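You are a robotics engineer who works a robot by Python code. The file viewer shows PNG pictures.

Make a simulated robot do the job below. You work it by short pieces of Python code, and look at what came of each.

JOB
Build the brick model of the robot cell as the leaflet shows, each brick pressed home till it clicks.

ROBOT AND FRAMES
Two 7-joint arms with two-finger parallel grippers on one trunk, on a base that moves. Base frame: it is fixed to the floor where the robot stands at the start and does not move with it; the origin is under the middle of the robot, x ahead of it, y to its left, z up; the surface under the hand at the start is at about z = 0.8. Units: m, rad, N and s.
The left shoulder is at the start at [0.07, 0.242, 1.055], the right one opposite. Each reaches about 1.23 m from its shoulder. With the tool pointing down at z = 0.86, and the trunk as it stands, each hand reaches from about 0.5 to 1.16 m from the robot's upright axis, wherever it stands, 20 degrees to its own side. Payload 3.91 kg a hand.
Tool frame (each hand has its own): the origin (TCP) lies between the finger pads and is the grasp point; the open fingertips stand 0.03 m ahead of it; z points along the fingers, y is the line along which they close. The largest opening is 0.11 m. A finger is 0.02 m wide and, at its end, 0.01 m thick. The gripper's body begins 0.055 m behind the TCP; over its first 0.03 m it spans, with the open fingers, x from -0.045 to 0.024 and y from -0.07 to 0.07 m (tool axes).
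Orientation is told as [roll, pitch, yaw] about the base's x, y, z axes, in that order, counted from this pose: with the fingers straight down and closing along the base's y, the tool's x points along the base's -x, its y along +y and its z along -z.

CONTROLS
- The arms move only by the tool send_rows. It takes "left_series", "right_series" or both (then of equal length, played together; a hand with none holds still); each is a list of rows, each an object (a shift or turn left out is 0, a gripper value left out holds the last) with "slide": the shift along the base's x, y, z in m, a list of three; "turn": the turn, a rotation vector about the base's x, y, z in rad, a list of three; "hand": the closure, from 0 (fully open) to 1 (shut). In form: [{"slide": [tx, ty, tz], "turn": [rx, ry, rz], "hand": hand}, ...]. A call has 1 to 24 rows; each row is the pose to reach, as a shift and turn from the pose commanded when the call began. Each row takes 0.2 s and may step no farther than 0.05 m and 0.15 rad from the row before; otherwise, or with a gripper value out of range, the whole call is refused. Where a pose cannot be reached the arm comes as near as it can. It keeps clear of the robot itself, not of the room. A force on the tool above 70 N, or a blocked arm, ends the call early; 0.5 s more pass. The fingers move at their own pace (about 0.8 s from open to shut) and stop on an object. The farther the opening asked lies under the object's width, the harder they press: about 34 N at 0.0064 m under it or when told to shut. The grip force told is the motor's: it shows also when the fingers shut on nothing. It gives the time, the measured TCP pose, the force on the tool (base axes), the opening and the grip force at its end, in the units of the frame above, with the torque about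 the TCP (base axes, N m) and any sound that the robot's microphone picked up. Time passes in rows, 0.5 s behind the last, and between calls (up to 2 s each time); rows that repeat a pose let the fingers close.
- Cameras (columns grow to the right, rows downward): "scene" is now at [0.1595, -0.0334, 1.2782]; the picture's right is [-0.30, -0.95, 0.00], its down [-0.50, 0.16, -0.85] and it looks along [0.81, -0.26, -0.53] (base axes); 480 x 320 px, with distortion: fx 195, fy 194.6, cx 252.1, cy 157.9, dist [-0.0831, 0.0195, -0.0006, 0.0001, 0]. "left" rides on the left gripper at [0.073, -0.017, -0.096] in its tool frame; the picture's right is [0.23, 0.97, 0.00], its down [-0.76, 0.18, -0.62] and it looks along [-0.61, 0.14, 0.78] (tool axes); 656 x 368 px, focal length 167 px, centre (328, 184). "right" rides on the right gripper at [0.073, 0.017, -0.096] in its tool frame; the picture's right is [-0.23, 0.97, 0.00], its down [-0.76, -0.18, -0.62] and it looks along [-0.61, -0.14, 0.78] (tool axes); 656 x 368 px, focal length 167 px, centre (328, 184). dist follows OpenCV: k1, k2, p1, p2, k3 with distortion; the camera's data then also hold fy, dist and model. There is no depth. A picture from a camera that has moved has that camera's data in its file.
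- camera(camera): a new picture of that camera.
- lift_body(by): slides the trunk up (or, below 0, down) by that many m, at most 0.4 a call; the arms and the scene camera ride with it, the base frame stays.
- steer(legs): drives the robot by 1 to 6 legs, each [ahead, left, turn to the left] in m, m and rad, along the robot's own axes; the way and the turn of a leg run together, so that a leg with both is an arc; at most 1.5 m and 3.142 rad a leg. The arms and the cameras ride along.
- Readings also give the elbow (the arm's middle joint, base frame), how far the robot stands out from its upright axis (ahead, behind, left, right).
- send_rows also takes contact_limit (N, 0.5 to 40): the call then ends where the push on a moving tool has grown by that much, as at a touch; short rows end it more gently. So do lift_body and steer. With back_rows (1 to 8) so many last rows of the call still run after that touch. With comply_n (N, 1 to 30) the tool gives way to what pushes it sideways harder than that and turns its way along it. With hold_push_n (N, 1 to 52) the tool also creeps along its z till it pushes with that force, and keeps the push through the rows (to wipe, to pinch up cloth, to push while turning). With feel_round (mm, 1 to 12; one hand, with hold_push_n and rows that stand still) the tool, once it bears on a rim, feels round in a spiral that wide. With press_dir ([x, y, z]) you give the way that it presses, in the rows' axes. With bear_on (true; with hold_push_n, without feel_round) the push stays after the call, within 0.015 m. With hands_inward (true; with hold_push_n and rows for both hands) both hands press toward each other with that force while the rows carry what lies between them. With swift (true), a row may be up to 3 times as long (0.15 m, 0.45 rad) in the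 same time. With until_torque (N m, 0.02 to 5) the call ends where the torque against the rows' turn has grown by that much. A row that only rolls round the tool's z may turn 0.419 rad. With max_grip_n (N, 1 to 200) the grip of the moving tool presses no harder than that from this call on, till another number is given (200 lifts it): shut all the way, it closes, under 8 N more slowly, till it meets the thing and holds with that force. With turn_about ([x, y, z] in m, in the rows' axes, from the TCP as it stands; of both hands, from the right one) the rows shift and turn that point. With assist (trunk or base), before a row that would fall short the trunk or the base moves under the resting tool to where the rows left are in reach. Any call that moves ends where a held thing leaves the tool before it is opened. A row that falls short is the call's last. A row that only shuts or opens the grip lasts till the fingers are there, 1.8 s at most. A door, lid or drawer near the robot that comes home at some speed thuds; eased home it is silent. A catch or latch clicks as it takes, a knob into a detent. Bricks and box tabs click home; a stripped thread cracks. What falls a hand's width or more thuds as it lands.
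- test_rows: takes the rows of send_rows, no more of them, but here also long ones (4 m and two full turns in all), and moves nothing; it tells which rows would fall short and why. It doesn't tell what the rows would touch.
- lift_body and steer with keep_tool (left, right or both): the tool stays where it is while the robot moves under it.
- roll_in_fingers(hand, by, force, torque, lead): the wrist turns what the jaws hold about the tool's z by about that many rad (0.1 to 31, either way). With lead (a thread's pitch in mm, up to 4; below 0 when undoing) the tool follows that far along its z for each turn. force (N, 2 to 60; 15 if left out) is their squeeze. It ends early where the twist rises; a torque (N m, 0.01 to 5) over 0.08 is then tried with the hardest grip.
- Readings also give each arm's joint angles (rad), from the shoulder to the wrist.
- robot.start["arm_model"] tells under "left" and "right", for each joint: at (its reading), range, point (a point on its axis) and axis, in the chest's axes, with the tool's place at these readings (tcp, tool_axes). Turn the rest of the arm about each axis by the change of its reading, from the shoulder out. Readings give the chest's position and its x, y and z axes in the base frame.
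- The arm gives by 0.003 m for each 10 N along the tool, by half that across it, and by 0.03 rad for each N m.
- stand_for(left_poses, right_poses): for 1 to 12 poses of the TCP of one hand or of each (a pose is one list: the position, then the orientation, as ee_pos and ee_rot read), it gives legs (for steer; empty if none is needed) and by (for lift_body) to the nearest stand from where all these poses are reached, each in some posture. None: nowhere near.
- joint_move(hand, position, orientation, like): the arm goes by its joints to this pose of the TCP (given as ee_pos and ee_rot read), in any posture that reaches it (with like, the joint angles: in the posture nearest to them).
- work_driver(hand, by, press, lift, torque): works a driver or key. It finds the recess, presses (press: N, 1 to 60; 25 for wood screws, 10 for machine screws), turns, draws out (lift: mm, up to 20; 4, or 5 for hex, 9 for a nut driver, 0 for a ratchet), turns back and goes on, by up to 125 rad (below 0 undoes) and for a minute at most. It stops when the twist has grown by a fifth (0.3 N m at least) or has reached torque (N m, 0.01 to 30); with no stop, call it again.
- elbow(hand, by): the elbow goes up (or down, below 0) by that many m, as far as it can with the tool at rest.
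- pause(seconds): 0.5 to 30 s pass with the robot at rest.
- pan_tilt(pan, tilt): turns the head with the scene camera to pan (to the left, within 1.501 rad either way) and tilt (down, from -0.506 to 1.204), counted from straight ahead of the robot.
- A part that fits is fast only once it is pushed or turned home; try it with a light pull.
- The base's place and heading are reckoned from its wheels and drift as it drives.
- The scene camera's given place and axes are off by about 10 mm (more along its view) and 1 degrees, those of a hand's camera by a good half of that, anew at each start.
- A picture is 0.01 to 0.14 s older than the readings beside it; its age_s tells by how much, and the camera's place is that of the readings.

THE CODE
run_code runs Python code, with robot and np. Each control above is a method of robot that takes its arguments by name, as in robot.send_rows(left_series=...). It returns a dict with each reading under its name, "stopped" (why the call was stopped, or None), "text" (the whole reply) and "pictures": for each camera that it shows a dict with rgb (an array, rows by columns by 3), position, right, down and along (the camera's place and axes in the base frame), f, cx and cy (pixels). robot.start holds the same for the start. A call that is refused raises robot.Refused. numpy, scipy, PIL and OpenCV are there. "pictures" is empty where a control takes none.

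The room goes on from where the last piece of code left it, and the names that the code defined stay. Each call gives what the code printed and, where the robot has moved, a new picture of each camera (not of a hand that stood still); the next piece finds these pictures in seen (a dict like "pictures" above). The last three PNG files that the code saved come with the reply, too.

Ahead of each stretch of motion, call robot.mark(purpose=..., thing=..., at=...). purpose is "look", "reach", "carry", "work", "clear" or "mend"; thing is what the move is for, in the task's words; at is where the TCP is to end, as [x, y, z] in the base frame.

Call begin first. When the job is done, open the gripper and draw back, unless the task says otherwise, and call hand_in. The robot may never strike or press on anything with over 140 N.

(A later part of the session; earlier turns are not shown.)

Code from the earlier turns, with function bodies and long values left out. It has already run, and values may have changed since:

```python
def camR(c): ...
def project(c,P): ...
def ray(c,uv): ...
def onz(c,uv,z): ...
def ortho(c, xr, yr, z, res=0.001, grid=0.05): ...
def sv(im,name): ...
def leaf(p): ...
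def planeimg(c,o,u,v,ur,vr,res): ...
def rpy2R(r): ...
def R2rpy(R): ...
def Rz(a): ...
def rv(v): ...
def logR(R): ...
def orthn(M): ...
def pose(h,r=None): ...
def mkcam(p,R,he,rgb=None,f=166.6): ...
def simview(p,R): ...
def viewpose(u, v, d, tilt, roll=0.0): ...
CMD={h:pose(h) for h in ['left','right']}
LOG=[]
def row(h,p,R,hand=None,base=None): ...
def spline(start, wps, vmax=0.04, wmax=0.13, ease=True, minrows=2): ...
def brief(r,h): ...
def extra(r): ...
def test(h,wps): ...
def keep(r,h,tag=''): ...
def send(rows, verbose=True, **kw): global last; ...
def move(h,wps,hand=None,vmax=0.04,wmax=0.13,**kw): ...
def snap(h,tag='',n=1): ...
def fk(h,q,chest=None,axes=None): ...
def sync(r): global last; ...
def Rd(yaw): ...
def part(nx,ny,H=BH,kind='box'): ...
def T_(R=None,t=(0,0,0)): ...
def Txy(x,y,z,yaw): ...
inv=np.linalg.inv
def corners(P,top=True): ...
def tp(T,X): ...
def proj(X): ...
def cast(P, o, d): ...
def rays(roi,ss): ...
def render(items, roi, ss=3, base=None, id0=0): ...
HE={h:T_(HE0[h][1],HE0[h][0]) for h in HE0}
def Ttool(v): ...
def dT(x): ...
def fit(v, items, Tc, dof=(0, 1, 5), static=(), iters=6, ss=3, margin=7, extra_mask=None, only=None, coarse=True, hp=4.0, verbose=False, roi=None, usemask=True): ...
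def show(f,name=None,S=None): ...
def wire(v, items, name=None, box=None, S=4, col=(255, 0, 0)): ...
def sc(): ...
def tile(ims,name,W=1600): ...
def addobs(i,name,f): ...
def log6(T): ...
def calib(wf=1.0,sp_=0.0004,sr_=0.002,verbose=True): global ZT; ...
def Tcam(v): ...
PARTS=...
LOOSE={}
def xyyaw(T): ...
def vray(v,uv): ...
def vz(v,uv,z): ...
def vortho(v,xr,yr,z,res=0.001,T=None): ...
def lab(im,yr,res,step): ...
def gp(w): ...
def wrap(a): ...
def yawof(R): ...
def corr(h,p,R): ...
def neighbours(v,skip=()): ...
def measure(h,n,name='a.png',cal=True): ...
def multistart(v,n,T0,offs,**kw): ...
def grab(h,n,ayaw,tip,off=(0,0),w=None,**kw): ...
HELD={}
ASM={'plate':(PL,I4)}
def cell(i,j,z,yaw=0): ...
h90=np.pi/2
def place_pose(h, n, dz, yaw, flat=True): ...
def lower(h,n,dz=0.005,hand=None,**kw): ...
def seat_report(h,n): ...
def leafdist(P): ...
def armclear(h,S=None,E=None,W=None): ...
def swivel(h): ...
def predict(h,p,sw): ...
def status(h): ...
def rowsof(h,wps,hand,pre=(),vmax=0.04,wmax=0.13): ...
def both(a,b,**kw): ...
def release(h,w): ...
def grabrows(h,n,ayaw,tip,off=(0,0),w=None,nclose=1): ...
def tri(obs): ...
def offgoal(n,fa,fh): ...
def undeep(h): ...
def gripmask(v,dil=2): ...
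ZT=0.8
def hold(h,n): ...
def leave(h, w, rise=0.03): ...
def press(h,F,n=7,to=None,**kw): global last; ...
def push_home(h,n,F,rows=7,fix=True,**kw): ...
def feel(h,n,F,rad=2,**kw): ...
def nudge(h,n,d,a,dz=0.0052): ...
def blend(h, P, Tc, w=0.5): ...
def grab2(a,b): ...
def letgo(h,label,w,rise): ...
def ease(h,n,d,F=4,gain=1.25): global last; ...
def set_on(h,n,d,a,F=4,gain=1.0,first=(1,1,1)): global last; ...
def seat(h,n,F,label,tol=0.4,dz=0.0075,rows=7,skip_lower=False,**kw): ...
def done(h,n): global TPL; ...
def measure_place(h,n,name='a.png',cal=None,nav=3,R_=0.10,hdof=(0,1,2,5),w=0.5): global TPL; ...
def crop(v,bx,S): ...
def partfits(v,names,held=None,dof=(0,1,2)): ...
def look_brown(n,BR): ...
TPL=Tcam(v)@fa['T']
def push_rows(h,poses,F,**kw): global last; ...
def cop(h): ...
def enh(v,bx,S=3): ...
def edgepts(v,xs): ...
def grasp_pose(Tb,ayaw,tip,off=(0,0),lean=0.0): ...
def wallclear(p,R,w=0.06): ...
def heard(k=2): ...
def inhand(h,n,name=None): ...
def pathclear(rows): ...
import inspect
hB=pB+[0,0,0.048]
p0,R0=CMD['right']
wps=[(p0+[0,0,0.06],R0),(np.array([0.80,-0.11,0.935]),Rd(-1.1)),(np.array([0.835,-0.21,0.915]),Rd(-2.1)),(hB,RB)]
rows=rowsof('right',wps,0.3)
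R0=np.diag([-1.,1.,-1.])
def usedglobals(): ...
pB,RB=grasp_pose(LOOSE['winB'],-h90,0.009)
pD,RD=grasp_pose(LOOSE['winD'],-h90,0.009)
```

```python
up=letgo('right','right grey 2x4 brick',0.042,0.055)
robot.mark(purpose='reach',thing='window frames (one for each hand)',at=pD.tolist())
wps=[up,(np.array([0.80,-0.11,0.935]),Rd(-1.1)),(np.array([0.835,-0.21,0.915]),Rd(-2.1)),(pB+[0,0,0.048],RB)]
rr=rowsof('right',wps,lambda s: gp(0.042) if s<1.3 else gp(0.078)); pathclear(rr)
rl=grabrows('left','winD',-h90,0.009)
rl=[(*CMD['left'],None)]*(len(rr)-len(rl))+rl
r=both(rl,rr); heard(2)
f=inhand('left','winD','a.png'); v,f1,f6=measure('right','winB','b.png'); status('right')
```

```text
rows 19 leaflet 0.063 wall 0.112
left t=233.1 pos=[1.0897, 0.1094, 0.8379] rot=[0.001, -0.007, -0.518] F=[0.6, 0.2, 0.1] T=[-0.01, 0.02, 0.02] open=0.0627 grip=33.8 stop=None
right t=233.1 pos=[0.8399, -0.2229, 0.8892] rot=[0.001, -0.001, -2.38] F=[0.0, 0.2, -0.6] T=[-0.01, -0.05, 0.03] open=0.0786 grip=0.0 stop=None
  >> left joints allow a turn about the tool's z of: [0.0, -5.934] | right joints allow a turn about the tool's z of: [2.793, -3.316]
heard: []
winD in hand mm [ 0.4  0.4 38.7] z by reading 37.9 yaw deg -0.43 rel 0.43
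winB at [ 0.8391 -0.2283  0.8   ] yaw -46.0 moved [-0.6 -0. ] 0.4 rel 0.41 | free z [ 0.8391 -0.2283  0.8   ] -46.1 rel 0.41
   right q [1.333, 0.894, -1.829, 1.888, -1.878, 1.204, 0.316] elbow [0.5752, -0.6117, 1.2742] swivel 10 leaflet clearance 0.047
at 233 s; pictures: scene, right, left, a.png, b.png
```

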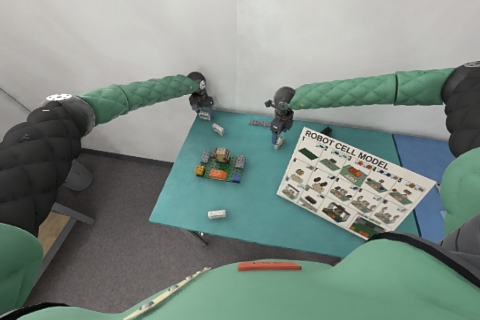

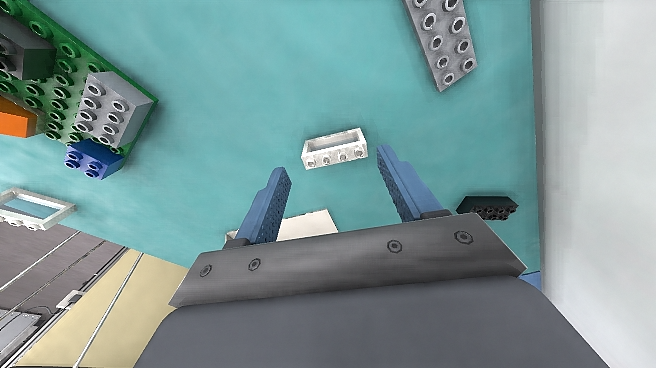

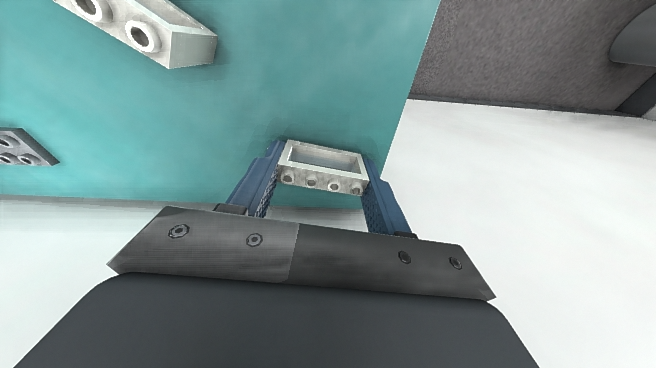

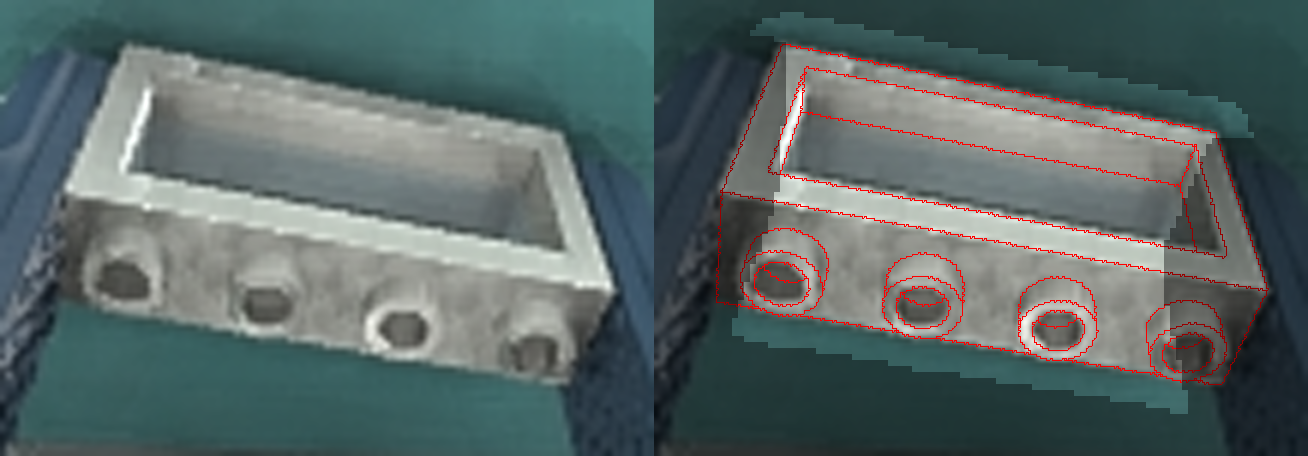

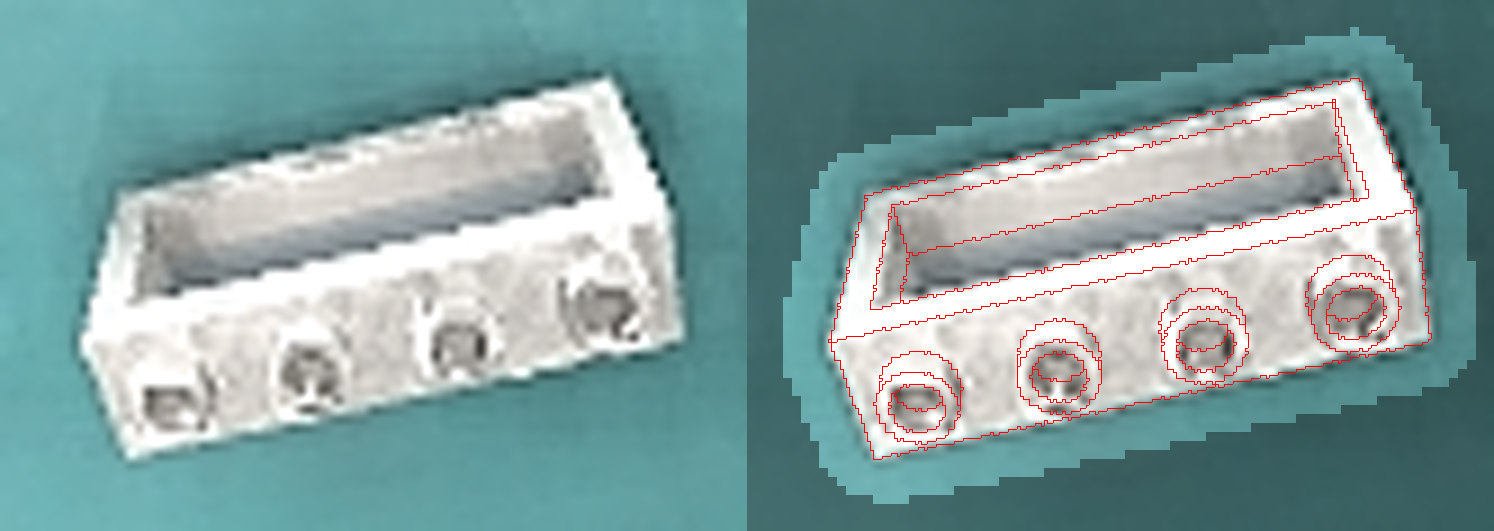

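```python
pL,RL=place_pose('left','winD',0.013,1.21); print(pL,yawof(RL))
pc_,Rc_=corr('left',pL,RL); pa_,Ra_=CMD['left']
wps=[(pa_+[-0.003,0,0.035],Rz(0.05)@Ra_),(np.array([0.97,0.135,0.905]),Rd(0.35)),(pc_+[0.012,0.002,0.018],Rz(-0.05)@Rc_),(pc_,Rc_)]
print(test('left',wps))
rl=rowsof('left',wps,None); pathclear(rl)
rr=grabrows('right','winB',-h90,0.009)
rr=[(*CMD['right'],None)]*(len(rl)-len(rr))+rr
robot.mark(purpose='carry',thing='first left window frame (right hand grips the first right one)',at=pL.tolist())
r=both(rl,rr); heard(2)
f=inhand('right','winB','b.png'); v_,fa,fh=measure_place('left','winD'); status('right')
```

```text
[0.82620773 0.12728358 0.87690015] 1.2023021749786769
every row is in reach
rows 15 leaflet 0.265 wall 0.026
left t=236.8 pos=[0.8254, 0.1257, 0.8768] rot=[-0.007, -0.006, 1.195] F=[0.2, 0.3, 0.2] T=[0.0, 0.0, 0.02] open=0.0626 grip=33.8 stop=None
right t=236.8 pos=[0.8388, -0.2298, 0.8376] rot=[0.001, 0.001, -2.38] F=[0.1, 0.0, 0.2] T=[-0.01, -0.01, 0.01] open=0.0629 grip=33.9 stop=None
  >> left joints allow a turn about the tool's z of: [2.443, -4.363] | right joints allow a turn about the tool's z of: [2.793, -3.316]
heard: []
winB in hand mm [ 0.1  0.  38.9] z by reading 38.4 yaw deg -0.54 rel 0.46
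plate [0.7638 0.0547 0.7994] yaw -110.55 tilt mrad [0.8 4. ] rel 0.45 | held raw [ 0.9  0.2 38. ] used [ 1.   0.2 38. ] rel 0.46
  part vs goal (goal axes) mm [ 0.89 -0.8  14.2 ] yaw deg -0.45 tilt deg [-0.42 -0.16]
   right q [1.269, 0.874, -1.838, 1.827, -1.923, 1.147, 0.302] elbow [0.5766, -0.6034, 1.2497] swivel 11 leaflet clearance 0.033
at 237 s; pictures: scene, right, left, b.png, a.png
```

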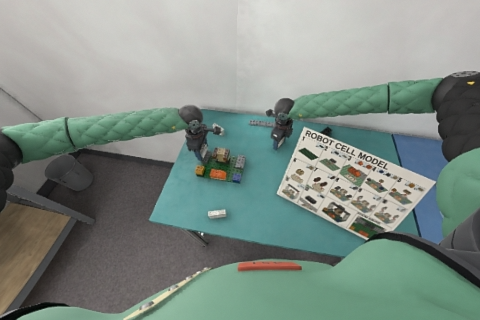

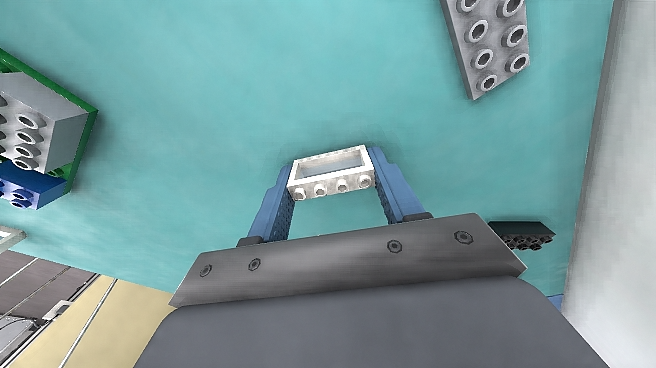

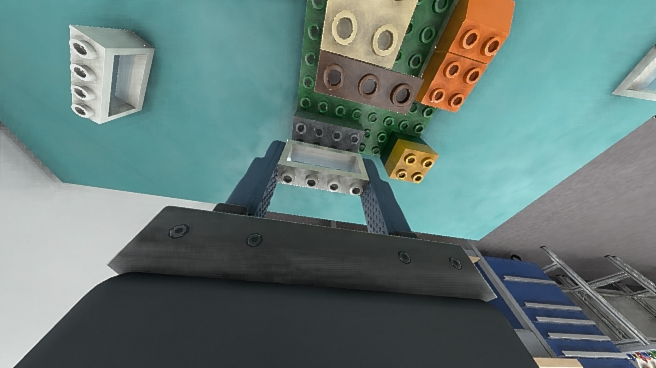

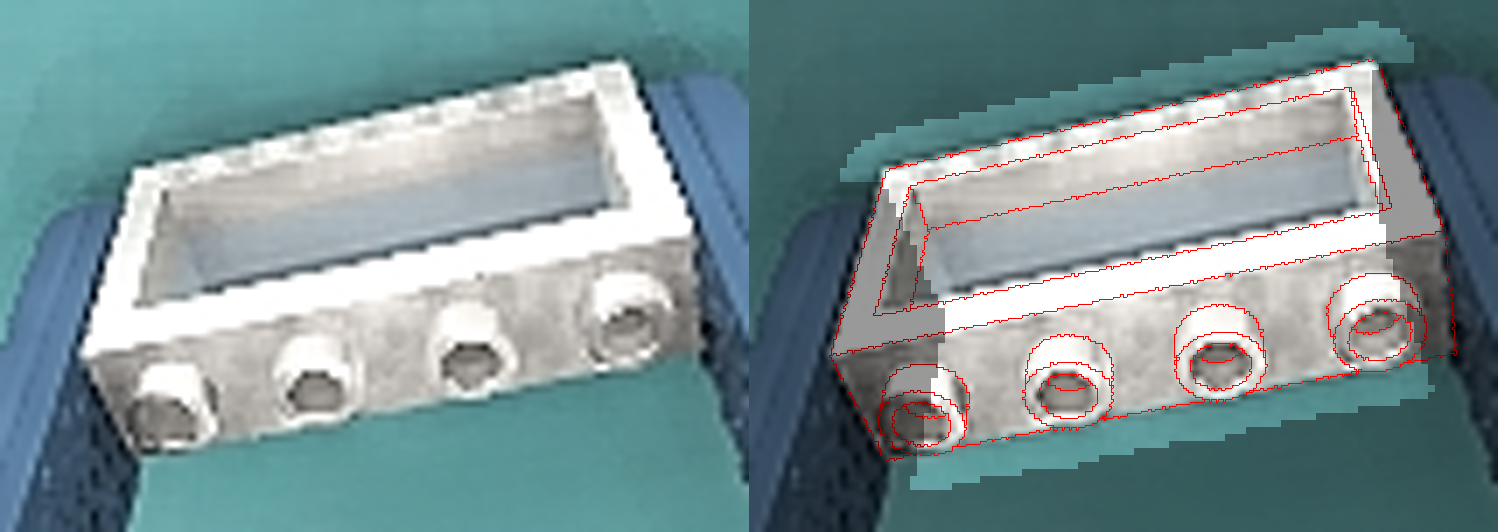

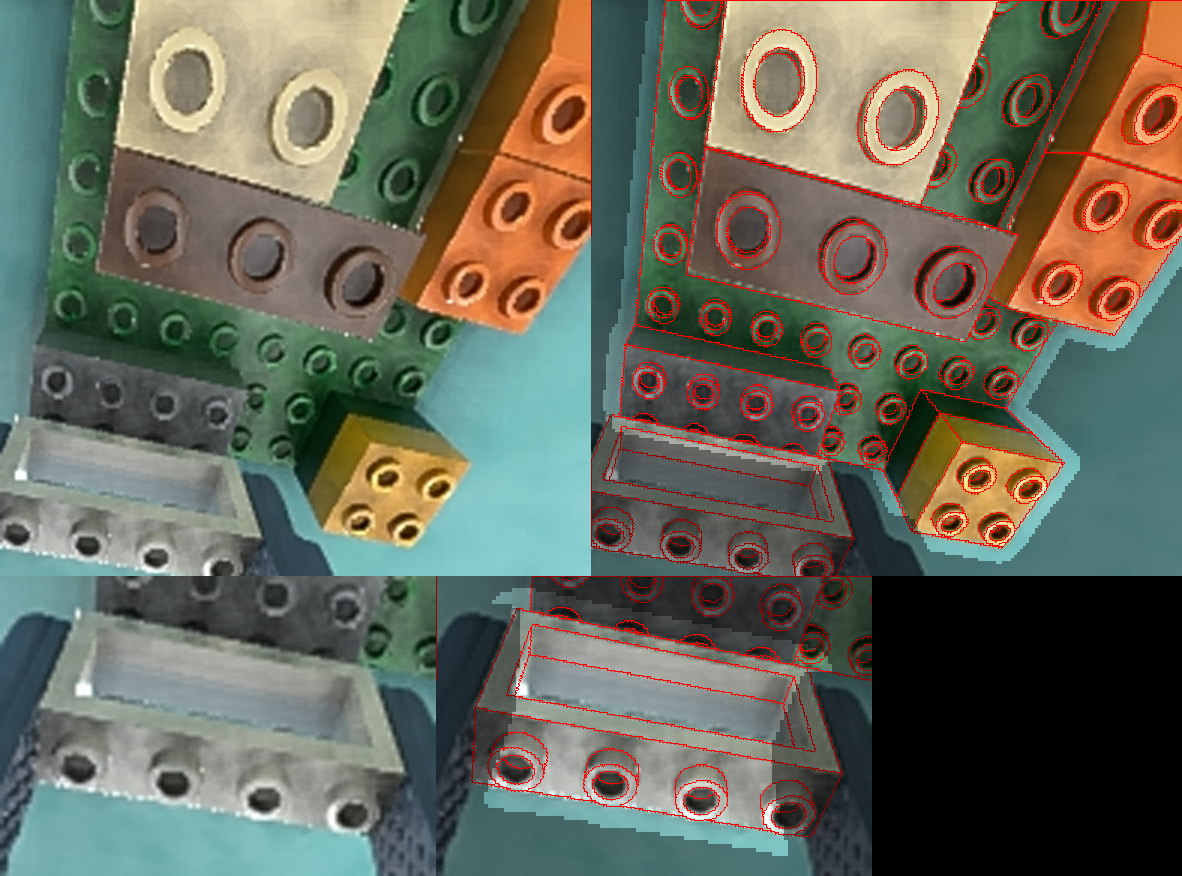

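```python
ok=seat('left','winD',27,'first left window frame'); heard(3)
if not ok: cop('left')
```

```text
left t=237.5 pos=[0.8259, 0.1277, 0.8696] rot=[-0.006, -0.006, 1.205] F=[0.7, 0.1, 0.4] T=[0.01, 0.01, 0.0] open=0.0626 grip=34.1 stop=None
  >> left joints allow a turn about the tool's z of: [2.443, -4.363]
plate [0.7648 0.0559 0.7988] yaw -110.45 tilt mrad [0.3 3.9] rel 0.45 | held raw [ 0.9  0.1 38. ] used [ 1.   0.1 37.9] rel 0.45
  part vs goal (goal axes) mm [ 0.28 -0.19  7.51] yaw deg 0.03 tilt deg [-0.34 -0.16]
  set on: F [-0.3, -0.5, 0.5] T [0.0, -0.01, -0.01] z 0.8657 None False
plate [0.7633 0.0545 0.7993] yaw -110.45 tilt mrad [1.1 4. ] rel 0.44 | held raw [ 0.5  0.2 38.5] used [ 0.8  0.2 38.2] rel 0.47
  part vs goal (goal axes) mm [-0.05  0.41  2.98] yaw deg 0.12 tilt deg [-0.38 -0.17]
left t=240.0 pos=[0.8254, 0.1266, 0.8627] rot=[-0.001, -0.004, 1.206] F=[-6.2, 4.2, 28.3] T=[0.04, 0.15, -0.19] open=0.0626 grip=33.4 stop=None
  >> heard: click
plate [0.764  0.0544 0.8   ] yaw -110.58 tilt mrad [2.  4.3] rel 0.44 | held raw [ 0.6  0.2 38.3] used [ 0.8  0.2 38.1] rel 0.48
  part vs goal (goal axes) mm [-0.05  0.43 -0.55] yaw deg 0.05 tilt deg [-0.14 -0.1 ]
SEATED
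heard: ['heard: click']
at 240 s; pictures: scene, left, a.png
```

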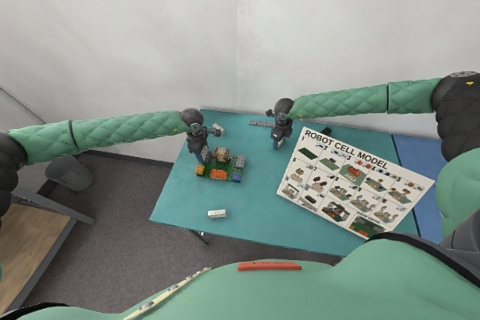

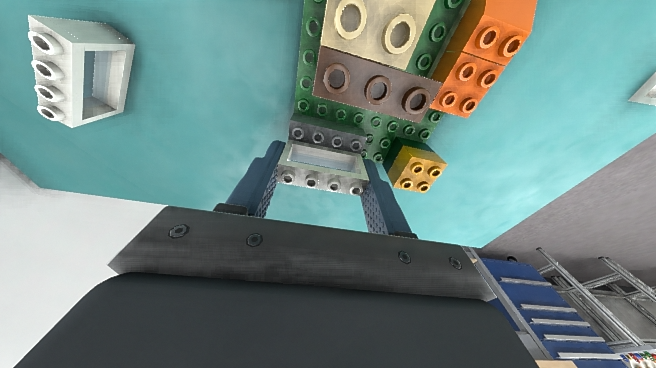

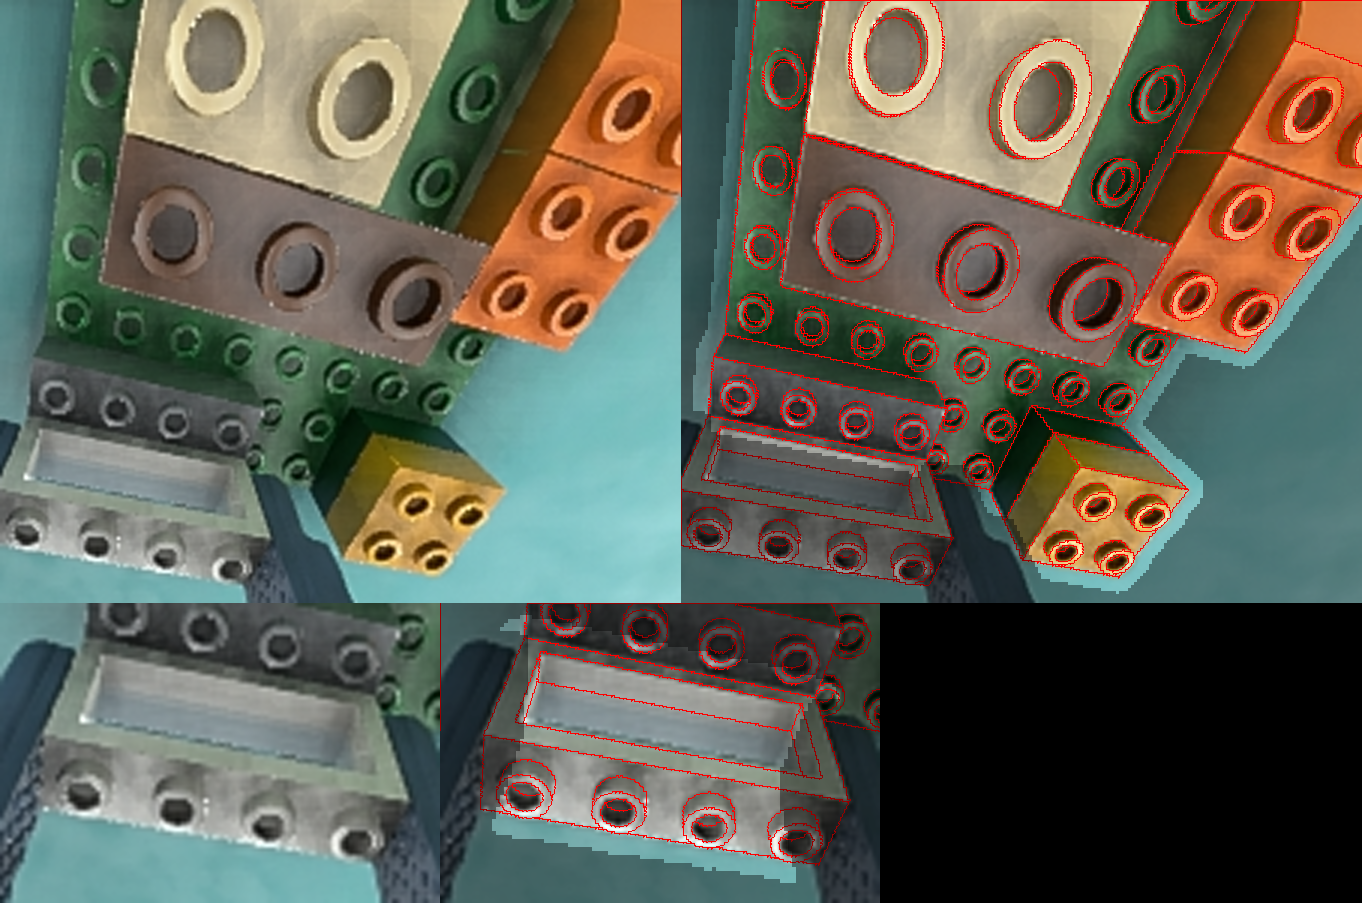

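```python
pA,RA=grasp_pose(LOOSE['winA'],-h90,0.009); print(pA,yawof(RA))
pl_,Rl_=CMD['left']
wl=[(pl_+[0,0,0.05],Rl_),(np.array([0.70,0.16,0.93]),Rd(0.6)),(pA+[0.01,0.005,0.06],Rz(0.05)@RA),(pA+[0,0,0.048],RA)]
print(test('left',wl+[(pA,RA)]))
pR,RR_=place_pose('right','winB',0.013,-1.93); print(pR,yawof(RR_))
pr_,Rr_=CMD['right']; pc_,Rc_=corr('right',pR,RR_)
wr=[(pr_+[0,0.004,0.035],Rr_),(np.array([0.805,-0.125,0.905]),Rd(-2.15)),(pc_+[0.003,-0.012,0.016],Rc_),(pc_,Rc_)]
print(test('right',wr+[(pc_-[0,0,0.02],Rc_)])); pathclear(rowsof('right',wr,None))
```

```text
[0.54748548 0.09176976 0.839     ] -0.06219063603187247
every row is in reach
[ 0.7627883  -0.03949949  0.87723608] -1.9393945950447349
every row is in reach
rows 8 leaflet 0.074 wall 0.112
at 240 s; pictures: scene
```

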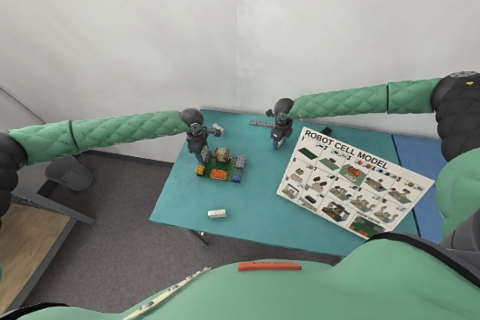

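```python
up=letgo('left','first left window frame',0.078,0.05)
rl=rowsof('left',[up]+wl[1:],gp(0.078)); rr=rowsof('right',wr,None)
rr=[(*CMD['right'],None)]*(len(rl)-len(rr))+rr; print(len(rl))
robot.mark(purpose='carry',thing='first right window frame (left hand goes to the second left one)',at=pR.tolist())
r=both(rl,rr); heard(2)
v_,f1,f6=measure('left','winA','b.png'); v_,fa,fh=measure_place('right','winB'); status('right')
```

```text
13
left t=245.8 pos=[0.5463, 0.0922, 0.8867] rot=[-0.004, 0.008, -0.059] F=[0.4, 0.1, 0.5] T=[0.02, -0.02, 0.02] open=0.0775 grip=0.1 stop=None
right t=245.8 pos=[0.7625, -0.0398, 0.8767] rot=[-0.001, 0.005, -1.935] F=[-0.4, -0.3, -0.5] T=[-0.03, -0.01, 0.01] open=0.0629 grip=33.2 stop=None
  >> left joints allow a turn about the tool's z of: [2.094, -5.061] | right joints allow a turn about the tool's z of: [3.316, -3.316]
heard: []
winA at [0.5478 0.0936 0.8   ] yaw 86.7 moved [0.3 1.8] 0.3 rel 0.38 | free z [0.5481 0.0936 0.7994] 86.8 rel 0.38
plate [0.7631 0.054  0.8001] yaw -110.77 tilt mrad [ 7.5 -3.7] rel 0.91 | held raw [-0.3 -0.1 39.8] used [ 0.3  0.  39.1] rel 0.46
  part vs goal (goal axes) mm [ 0.4   0.63 12.21] yaw deg 0.30 tilt deg [-0.36 -0.18]
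   right q [1.3, 0.634, -1.857, 1.977, -1.972, 1.258, 0.239] elbow [0.6591, -0.4994, 1.2404] swivel 5 leaflet clearance 0.022
at 246 s; pictures: scene, right, left, b.png, a.png
```

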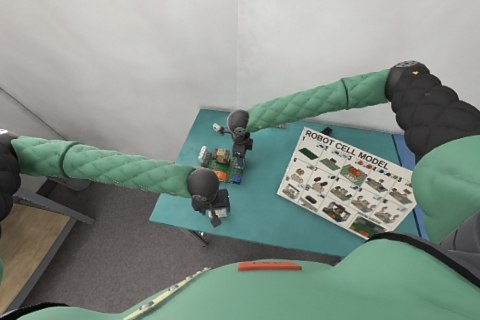

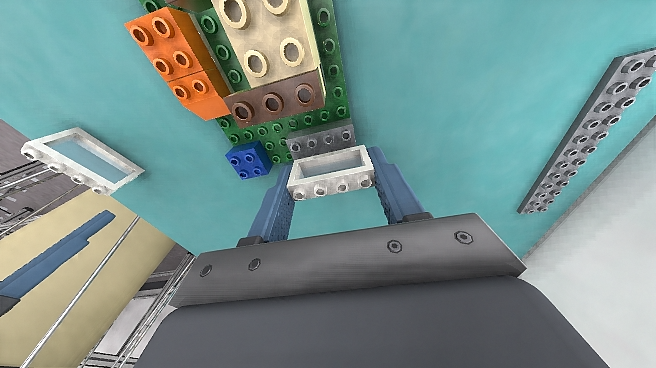

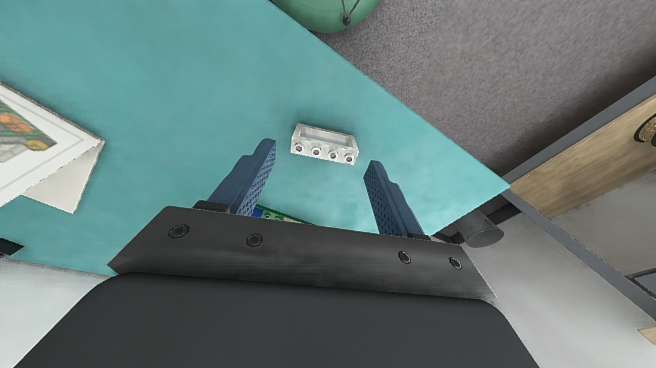

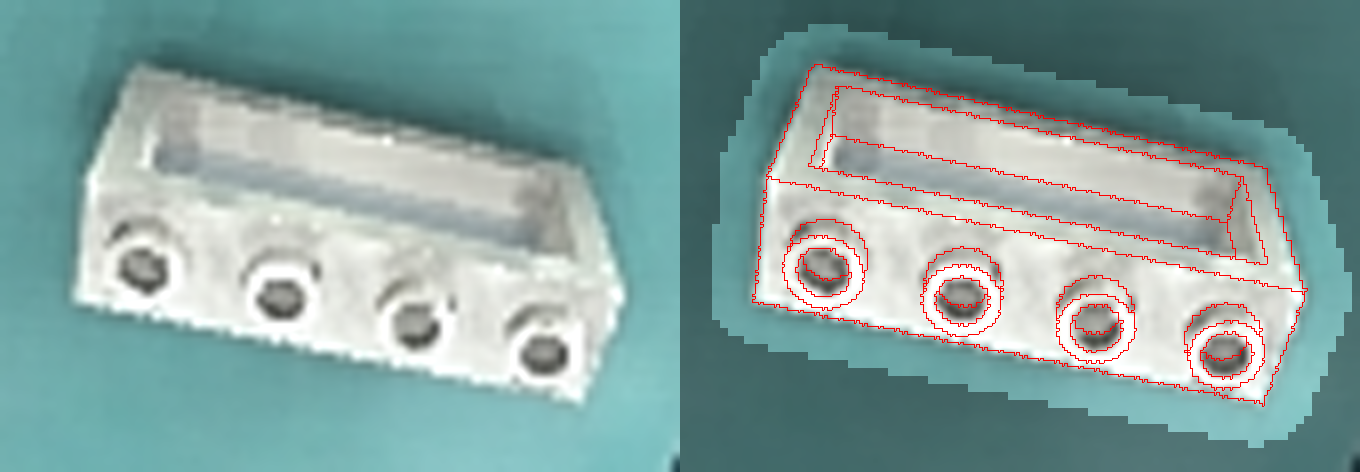

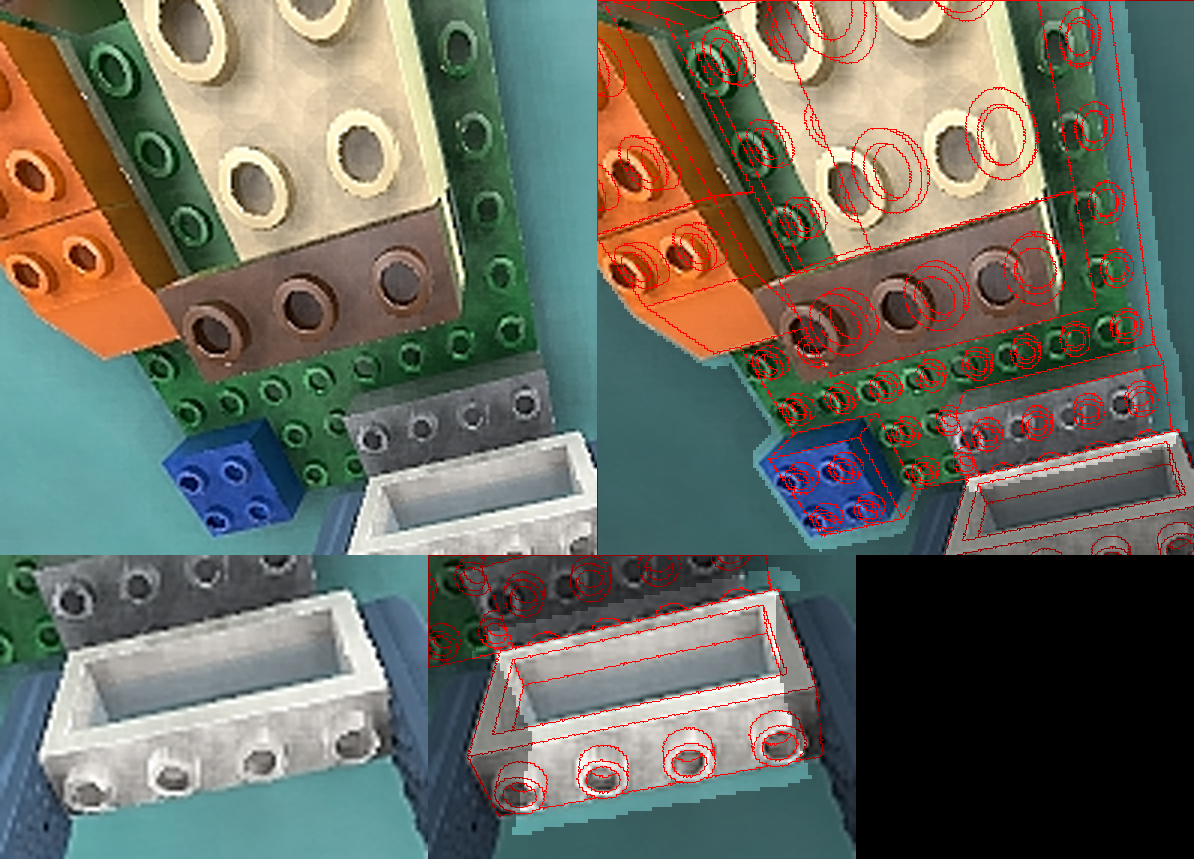

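```python
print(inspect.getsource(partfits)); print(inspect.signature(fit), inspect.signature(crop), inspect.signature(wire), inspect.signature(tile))
print(LOG[-2]); print(LOG[-1])
def refind(h,span=6,step=2,yaws=(0,)):
    global TPL
    vv=snap(h,'refind',3); Ti=inv(Tcam(vv)); items=list(ASM.values()); res=[]
    st=[(PARTS[n_],inv(HE[h])@HELD[h]) for n_ in CUR.get(h,[])]
    x0,y0,a0=xyyaw(TPL)
    for dx in np.arange(-span,span+1,step*2)/1000:
        for dy in np.arange(-span,span+1,step*2)/1000:
            f=fit(vv,items,Ti@Txy(x0+dx,y0+dy,ZT,a0),dof=(0,1,5),static=st,iters=4,ss=1,roi=(120,1,540,230))
            res.append((f['rel'],xyyaw(Tcam(vv)@f['T'])))
    res.sort(key=lambda t:t[0])
    for a,b in res[:5]: print('%.2f'%a,b[:2].round(4),'%.2f'%np.degrees(b[2]))
    return res
CUR={'right':['winB']}
res=refind('right')
```

```text
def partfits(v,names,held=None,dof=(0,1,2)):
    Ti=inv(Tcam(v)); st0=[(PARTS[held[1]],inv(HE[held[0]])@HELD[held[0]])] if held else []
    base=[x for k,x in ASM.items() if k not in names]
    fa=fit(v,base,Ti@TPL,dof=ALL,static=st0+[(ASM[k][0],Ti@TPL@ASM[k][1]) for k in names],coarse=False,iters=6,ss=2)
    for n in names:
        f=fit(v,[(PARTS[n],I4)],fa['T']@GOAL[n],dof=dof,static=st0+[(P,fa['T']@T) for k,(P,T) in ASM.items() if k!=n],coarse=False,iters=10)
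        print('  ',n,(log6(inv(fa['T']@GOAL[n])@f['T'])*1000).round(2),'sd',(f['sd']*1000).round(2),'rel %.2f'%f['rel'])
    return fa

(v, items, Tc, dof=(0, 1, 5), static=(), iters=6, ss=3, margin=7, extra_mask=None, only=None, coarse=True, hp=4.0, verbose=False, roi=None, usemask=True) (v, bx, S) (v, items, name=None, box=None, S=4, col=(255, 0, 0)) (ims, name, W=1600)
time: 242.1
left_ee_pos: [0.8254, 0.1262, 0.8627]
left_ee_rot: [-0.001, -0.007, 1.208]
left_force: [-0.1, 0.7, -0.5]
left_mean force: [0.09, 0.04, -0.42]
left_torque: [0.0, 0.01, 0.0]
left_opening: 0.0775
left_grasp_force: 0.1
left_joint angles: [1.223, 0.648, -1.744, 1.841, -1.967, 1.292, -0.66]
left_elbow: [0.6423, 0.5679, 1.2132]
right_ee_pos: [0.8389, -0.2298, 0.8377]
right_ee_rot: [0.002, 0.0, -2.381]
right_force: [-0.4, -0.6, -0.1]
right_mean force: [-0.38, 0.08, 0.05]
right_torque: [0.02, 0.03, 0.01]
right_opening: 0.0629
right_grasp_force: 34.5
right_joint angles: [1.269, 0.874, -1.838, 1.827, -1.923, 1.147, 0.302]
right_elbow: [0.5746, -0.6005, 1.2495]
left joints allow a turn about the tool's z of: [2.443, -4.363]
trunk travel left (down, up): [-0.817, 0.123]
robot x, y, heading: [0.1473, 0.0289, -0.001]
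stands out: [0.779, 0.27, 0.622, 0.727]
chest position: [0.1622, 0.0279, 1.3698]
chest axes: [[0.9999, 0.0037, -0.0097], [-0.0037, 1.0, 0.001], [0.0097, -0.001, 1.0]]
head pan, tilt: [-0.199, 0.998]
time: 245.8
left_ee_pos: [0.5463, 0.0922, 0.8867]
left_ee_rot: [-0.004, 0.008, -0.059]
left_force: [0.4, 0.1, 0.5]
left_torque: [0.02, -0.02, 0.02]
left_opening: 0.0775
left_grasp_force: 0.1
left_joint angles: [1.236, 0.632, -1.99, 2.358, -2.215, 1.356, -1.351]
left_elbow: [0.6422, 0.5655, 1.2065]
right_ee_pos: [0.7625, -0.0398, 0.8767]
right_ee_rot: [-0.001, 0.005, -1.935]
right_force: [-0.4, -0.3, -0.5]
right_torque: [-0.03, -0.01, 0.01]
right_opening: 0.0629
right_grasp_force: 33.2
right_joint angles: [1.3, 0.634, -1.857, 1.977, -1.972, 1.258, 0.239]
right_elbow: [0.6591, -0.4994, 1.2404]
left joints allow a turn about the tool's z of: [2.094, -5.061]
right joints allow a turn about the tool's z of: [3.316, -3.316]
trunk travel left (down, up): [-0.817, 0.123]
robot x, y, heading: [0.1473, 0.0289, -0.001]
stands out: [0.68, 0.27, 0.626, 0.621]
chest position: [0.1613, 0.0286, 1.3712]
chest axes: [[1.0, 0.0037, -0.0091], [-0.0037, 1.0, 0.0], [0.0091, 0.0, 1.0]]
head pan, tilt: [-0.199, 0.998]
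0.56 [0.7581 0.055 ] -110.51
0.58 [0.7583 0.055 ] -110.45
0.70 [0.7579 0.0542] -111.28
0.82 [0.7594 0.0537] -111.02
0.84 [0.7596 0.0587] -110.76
at 246 s; pictures: none, as the robot has not moved
```

```python
TPL=Txy(res[0][1][0],res[0][1][1],ZT,res[0][1][2])
v_,fa,fh=measure_place('right','winB')
s_=robot.camera(camera='scene')['pictures']['scene']['rgb']
from PIL import Image
Image.fromarray(s_[110:200,180:290]).resize((1100,900),Image.LANCZOS).save('b.png')
```

```text
plate [0.7574 0.0554 0.7985] yaw -110.57 tilt mrad [ 2.1 -1.3] rel 0.46 | held raw [-0.2 -0.1 39.7] used [ 0.3  0.  39.1] rel 0.46
  part vs goal (goal axes) mm [ 6.11  1.21 13.67] yaw deg 0.07 tilt deg [-0.03 -0.21]
at 246 s; pictures: a.png, b.png
```

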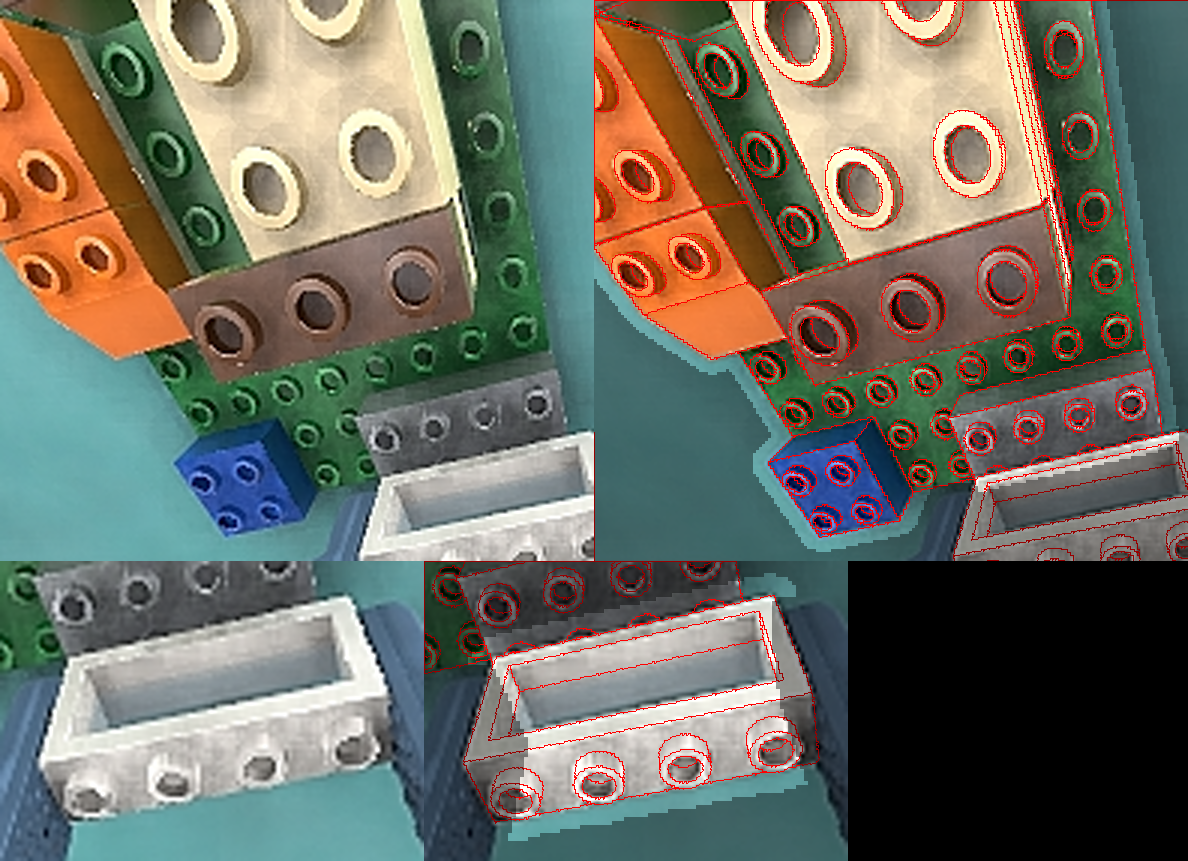

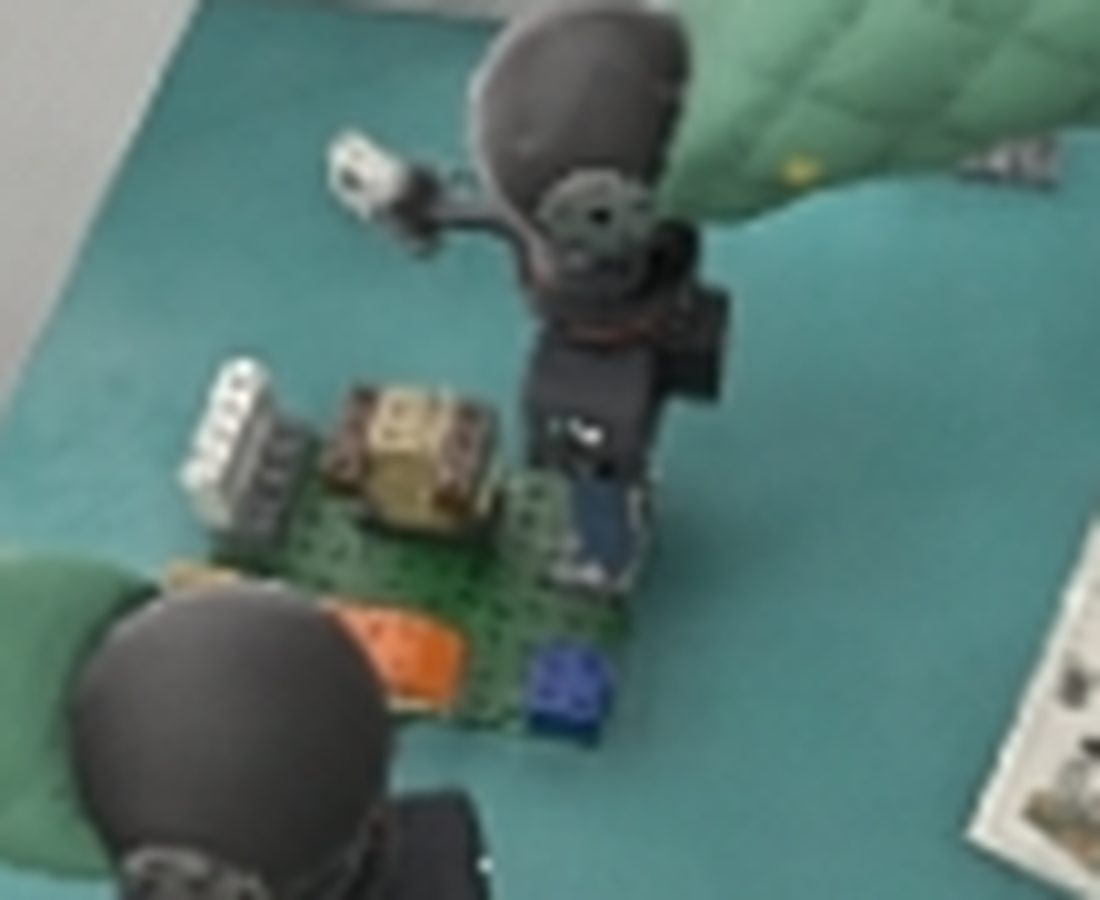

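```python
robot.mark(purpose='carry',thing='first right window frame (elbow kept off the leaflet)',at=place_pose('right','winB',0.0075,-1.93)[0].tolist())
r=robot.elbow(hand='right',by=0.045); last=r; LOG.append(r['text']); print(brief(r,'right')); status('right')
v_,fa,fh=measure_place('right','winB',name=None)
```

```text
right t=246.9 pos=[0.763, -0.0395, 0.8762] rot=[0.004, 0.002, -1.935] F=[-0.3, 0.8, -0.8] T=[-0.05, -0.01, 0.0] open=0.0629 grip=34.4 stop=None
   right q [1.396, 0.604, -1.974, 1.979, -1.939, 1.178, 0.279] elbow [0.6768, -0.4899, 1.2756] swivel 11 leaflet clearance 0.038
plate [0.7574 0.0554 0.7982] yaw -110.57 tilt mrad [4.1 0.9] rel 0.46 | held raw [-0.4 -0.2 40. ] used [ 0.2 -0.  39.2] rel 0.46
  part vs goal (goal axes) mm [ 6.6   1.4  13.14] yaw deg 0.13 tilt deg [-0.37 -0.19]
at 247 s; pictures: scene
```

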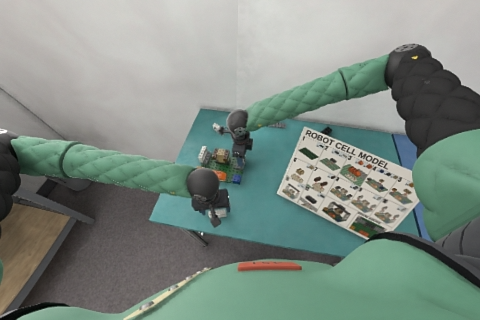

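```python
ok=seat('right','winB',27,'first right window frame'); heard(3); status('right')
if not ok: cop('right')
```

```text
right t=247.8 pos=[0.7575, -0.0377, 0.8717] rot=[-0.004, -0.001, -1.937] F=[0.1, -0.3, -0.5] T=[0.0, 0.01, 0.0] open=0.0629 grip=34.1 stop=None
  >> right joints allow a turn about the tool's z of: [3.316, -3.316]
plate [0.7589 0.0565 0.7992] yaw -110.69 tilt mrad [4.3 1.8] rel 0.50 | held raw [-0.2 -0.  39.6] used [ 0.3  0.1 39. ] rel 0.45
  part vs goal (goal axes) mm [-0.21 -0.4   7.7 ] yaw deg 0.23 tilt deg [ 0.09 -0.07]
  set on: F [-0.4, 0.6, 0.4] T [0.03, -0.01, 0.0] z 0.8686 None False
plate [0.7574 0.0567 0.7993] yaw -110.68 tilt mrad [4.7 1.9] rel 0.48 | held raw [-0.3 -0.  39.8] used [ 0.3  0.1 39.1] rel 0.47
  part vs goal (goal axes) mm [0.29 0.03 4.44] yaw deg 0.16 tilt deg [ 0.07 -0.08]
right t=250.3 pos=[0.7566, -0.0365, 0.8635] rot=[0.002, 0.003, -1.933] F=[-2.8, -1.6, 28.3] T=[-0.11, -0.17, 0.01] open=0.0629 grip=33.8 stop=None
  >> heard: click
plate [0.7574 0.0578 0.7995] yaw -110.39 tilt mrad [ 4.5 -1.9] rel 0.48 | held raw [ 0.   0.  39.5] used [ 0.5  0.1 38.9] rel 0.53
  part vs goal (goal axes) mm [ 0.18 -0.04 -0.31] yaw deg 0.04 tilt deg [-0.33 -0.1 ]
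SEATED
heard: ['heard: click']
   right q [1.374, 0.599, -1.976, 1.967, -1.958, 1.171, 0.281] elbow [0.6771, -0.4883, 1.2661] swivel 11 leaflet clearance 0.027
at 250 s; pictures: scene, right, a.png
```

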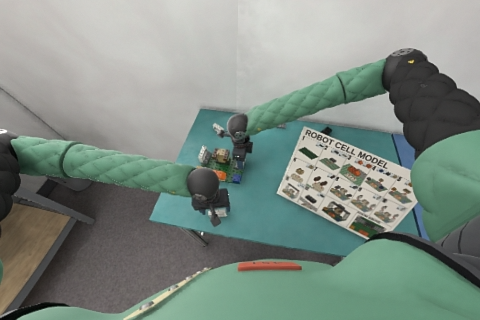

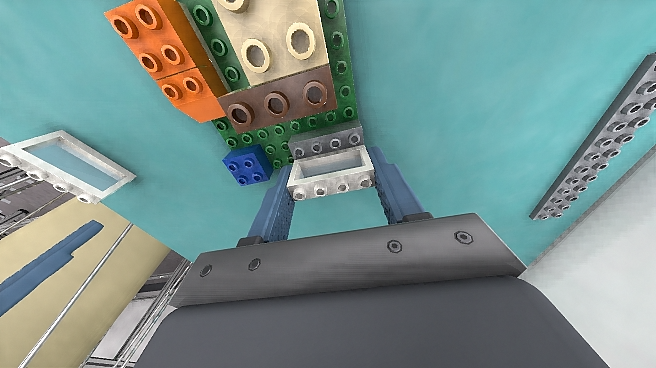

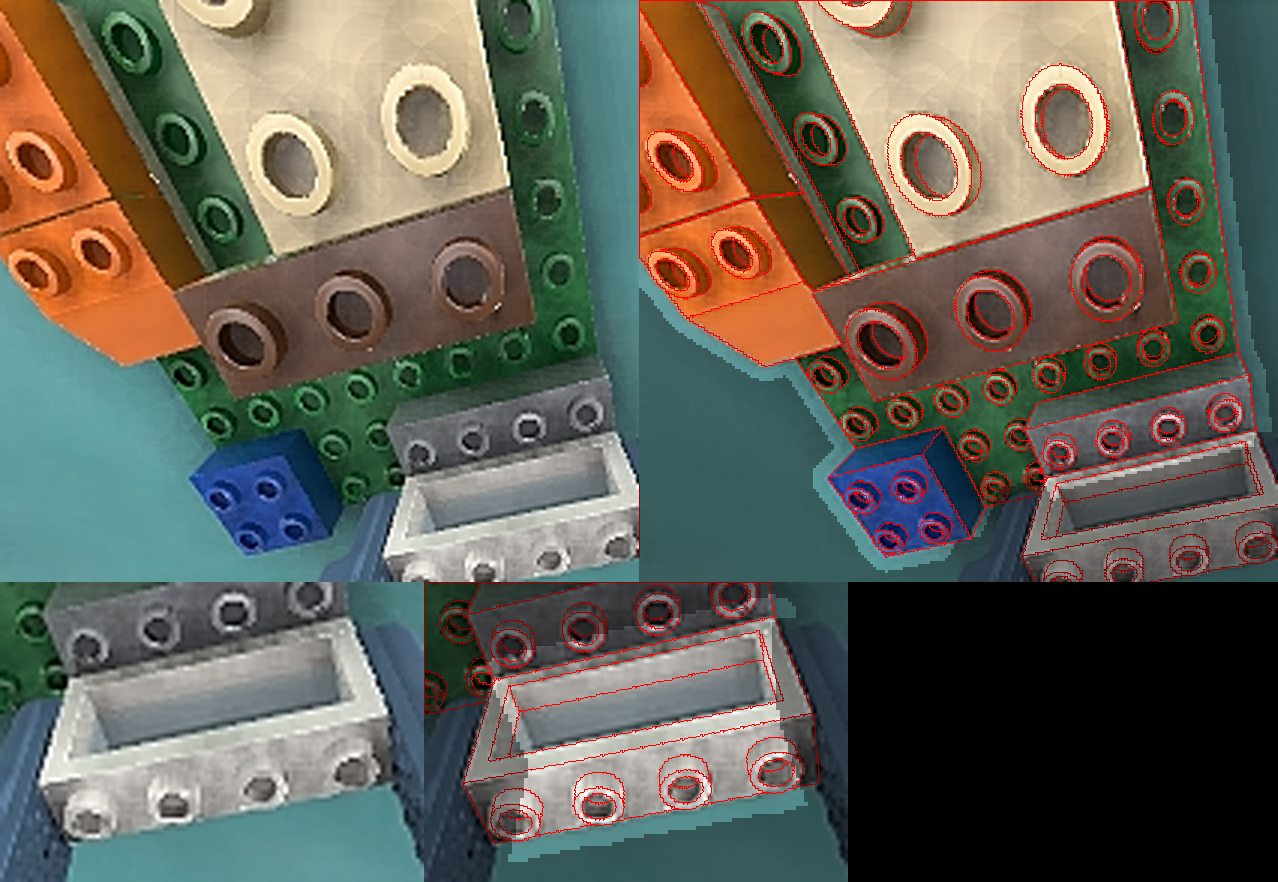

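```python
pC,RC=grasp_pose(LOOSE['winC'],-h90,0.009); print(pC,yawof(RC))
pr_,Rr_=CMD['right']
wr=[(pr_+[0,0,0.075],Rr_),(np.array([0.87,-0.01,0.945]),Rd(-1.45)),(pC+[-0.012,-0.006,0.066],Rz(-0.06)@RC),(pC+[0,0,0.048],RC)]
t_=test('right',wr+[(pC,RC)]); print(t_); assert 'every row' in t_
print('wall',wallclear(pC,RC,0.078))
up=letgo('right','first right window frame',0.082,0.075)
robot.mark(purpose='reach',thing='second window frames (one for each hand)',at=pA.tolist())
rr=rowsof('right',[up]+wr[1:],lambda s: gp(0.082)); pathclear(rr)
rl=grabrows('left','winA',-h90,0.009)
rl=[(*CMD['left'],None)]*(len(rr)-len(rl))+rl
r=both(rl,rr); heard(2)
f=inhand('left','winA','a.png'); v_,f1,f6=measure('right','winC','b.png'); status('right')
```

```text
[0.97528123 0.04614064 0.839     ] -0.8967960285608462
every row is in reach
wall 0.0945
rows 12 leaflet 0.140 wall 0.095
left t=255.0 pos=[0.5475, 0.0926, 0.84] rot=[-0.004, 0.0, -0.062] F=[0.5, 0.5, -0.2] T=[0.02, -0.01, -0.01] open=0.0629 grip=34.3 stop=None
right t=255.0 pos=[0.974, 0.0504, 0.8875] rot=[0.005, 0.0, -0.899] F=[0.7, 0.8, 0.5] T=[-0.01, -0.02, 0.0] open=0.0820 grip=0.0 stop=None
  >> left joints allow a turn about the tool's z of: [2.094, -5.236] | right joints allow a turn about the tool's z of: [4.189, -1.745]
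heard: []
winA in hand mm [-1.2  0.3 40. ] z by reading 40.0 yaw deg -0.46 rel 0.46
winC at [0.976  0.0469 0.8   ] yaw 38.9 moved [0.7 0.7] 0.3 rel 0.44 | free z [0.9762 0.0465 0.7992] 38.8 rel 0.43
   right q [1.419, 0.328, -1.901, 1.417, -1.676, 1.168, -1.103] elbow [0.733, -0.3508, 1.279] swivel 12 leaflet clearance 0.118
at 255 s; pictures: scene, right, left, a.png, b.png
```

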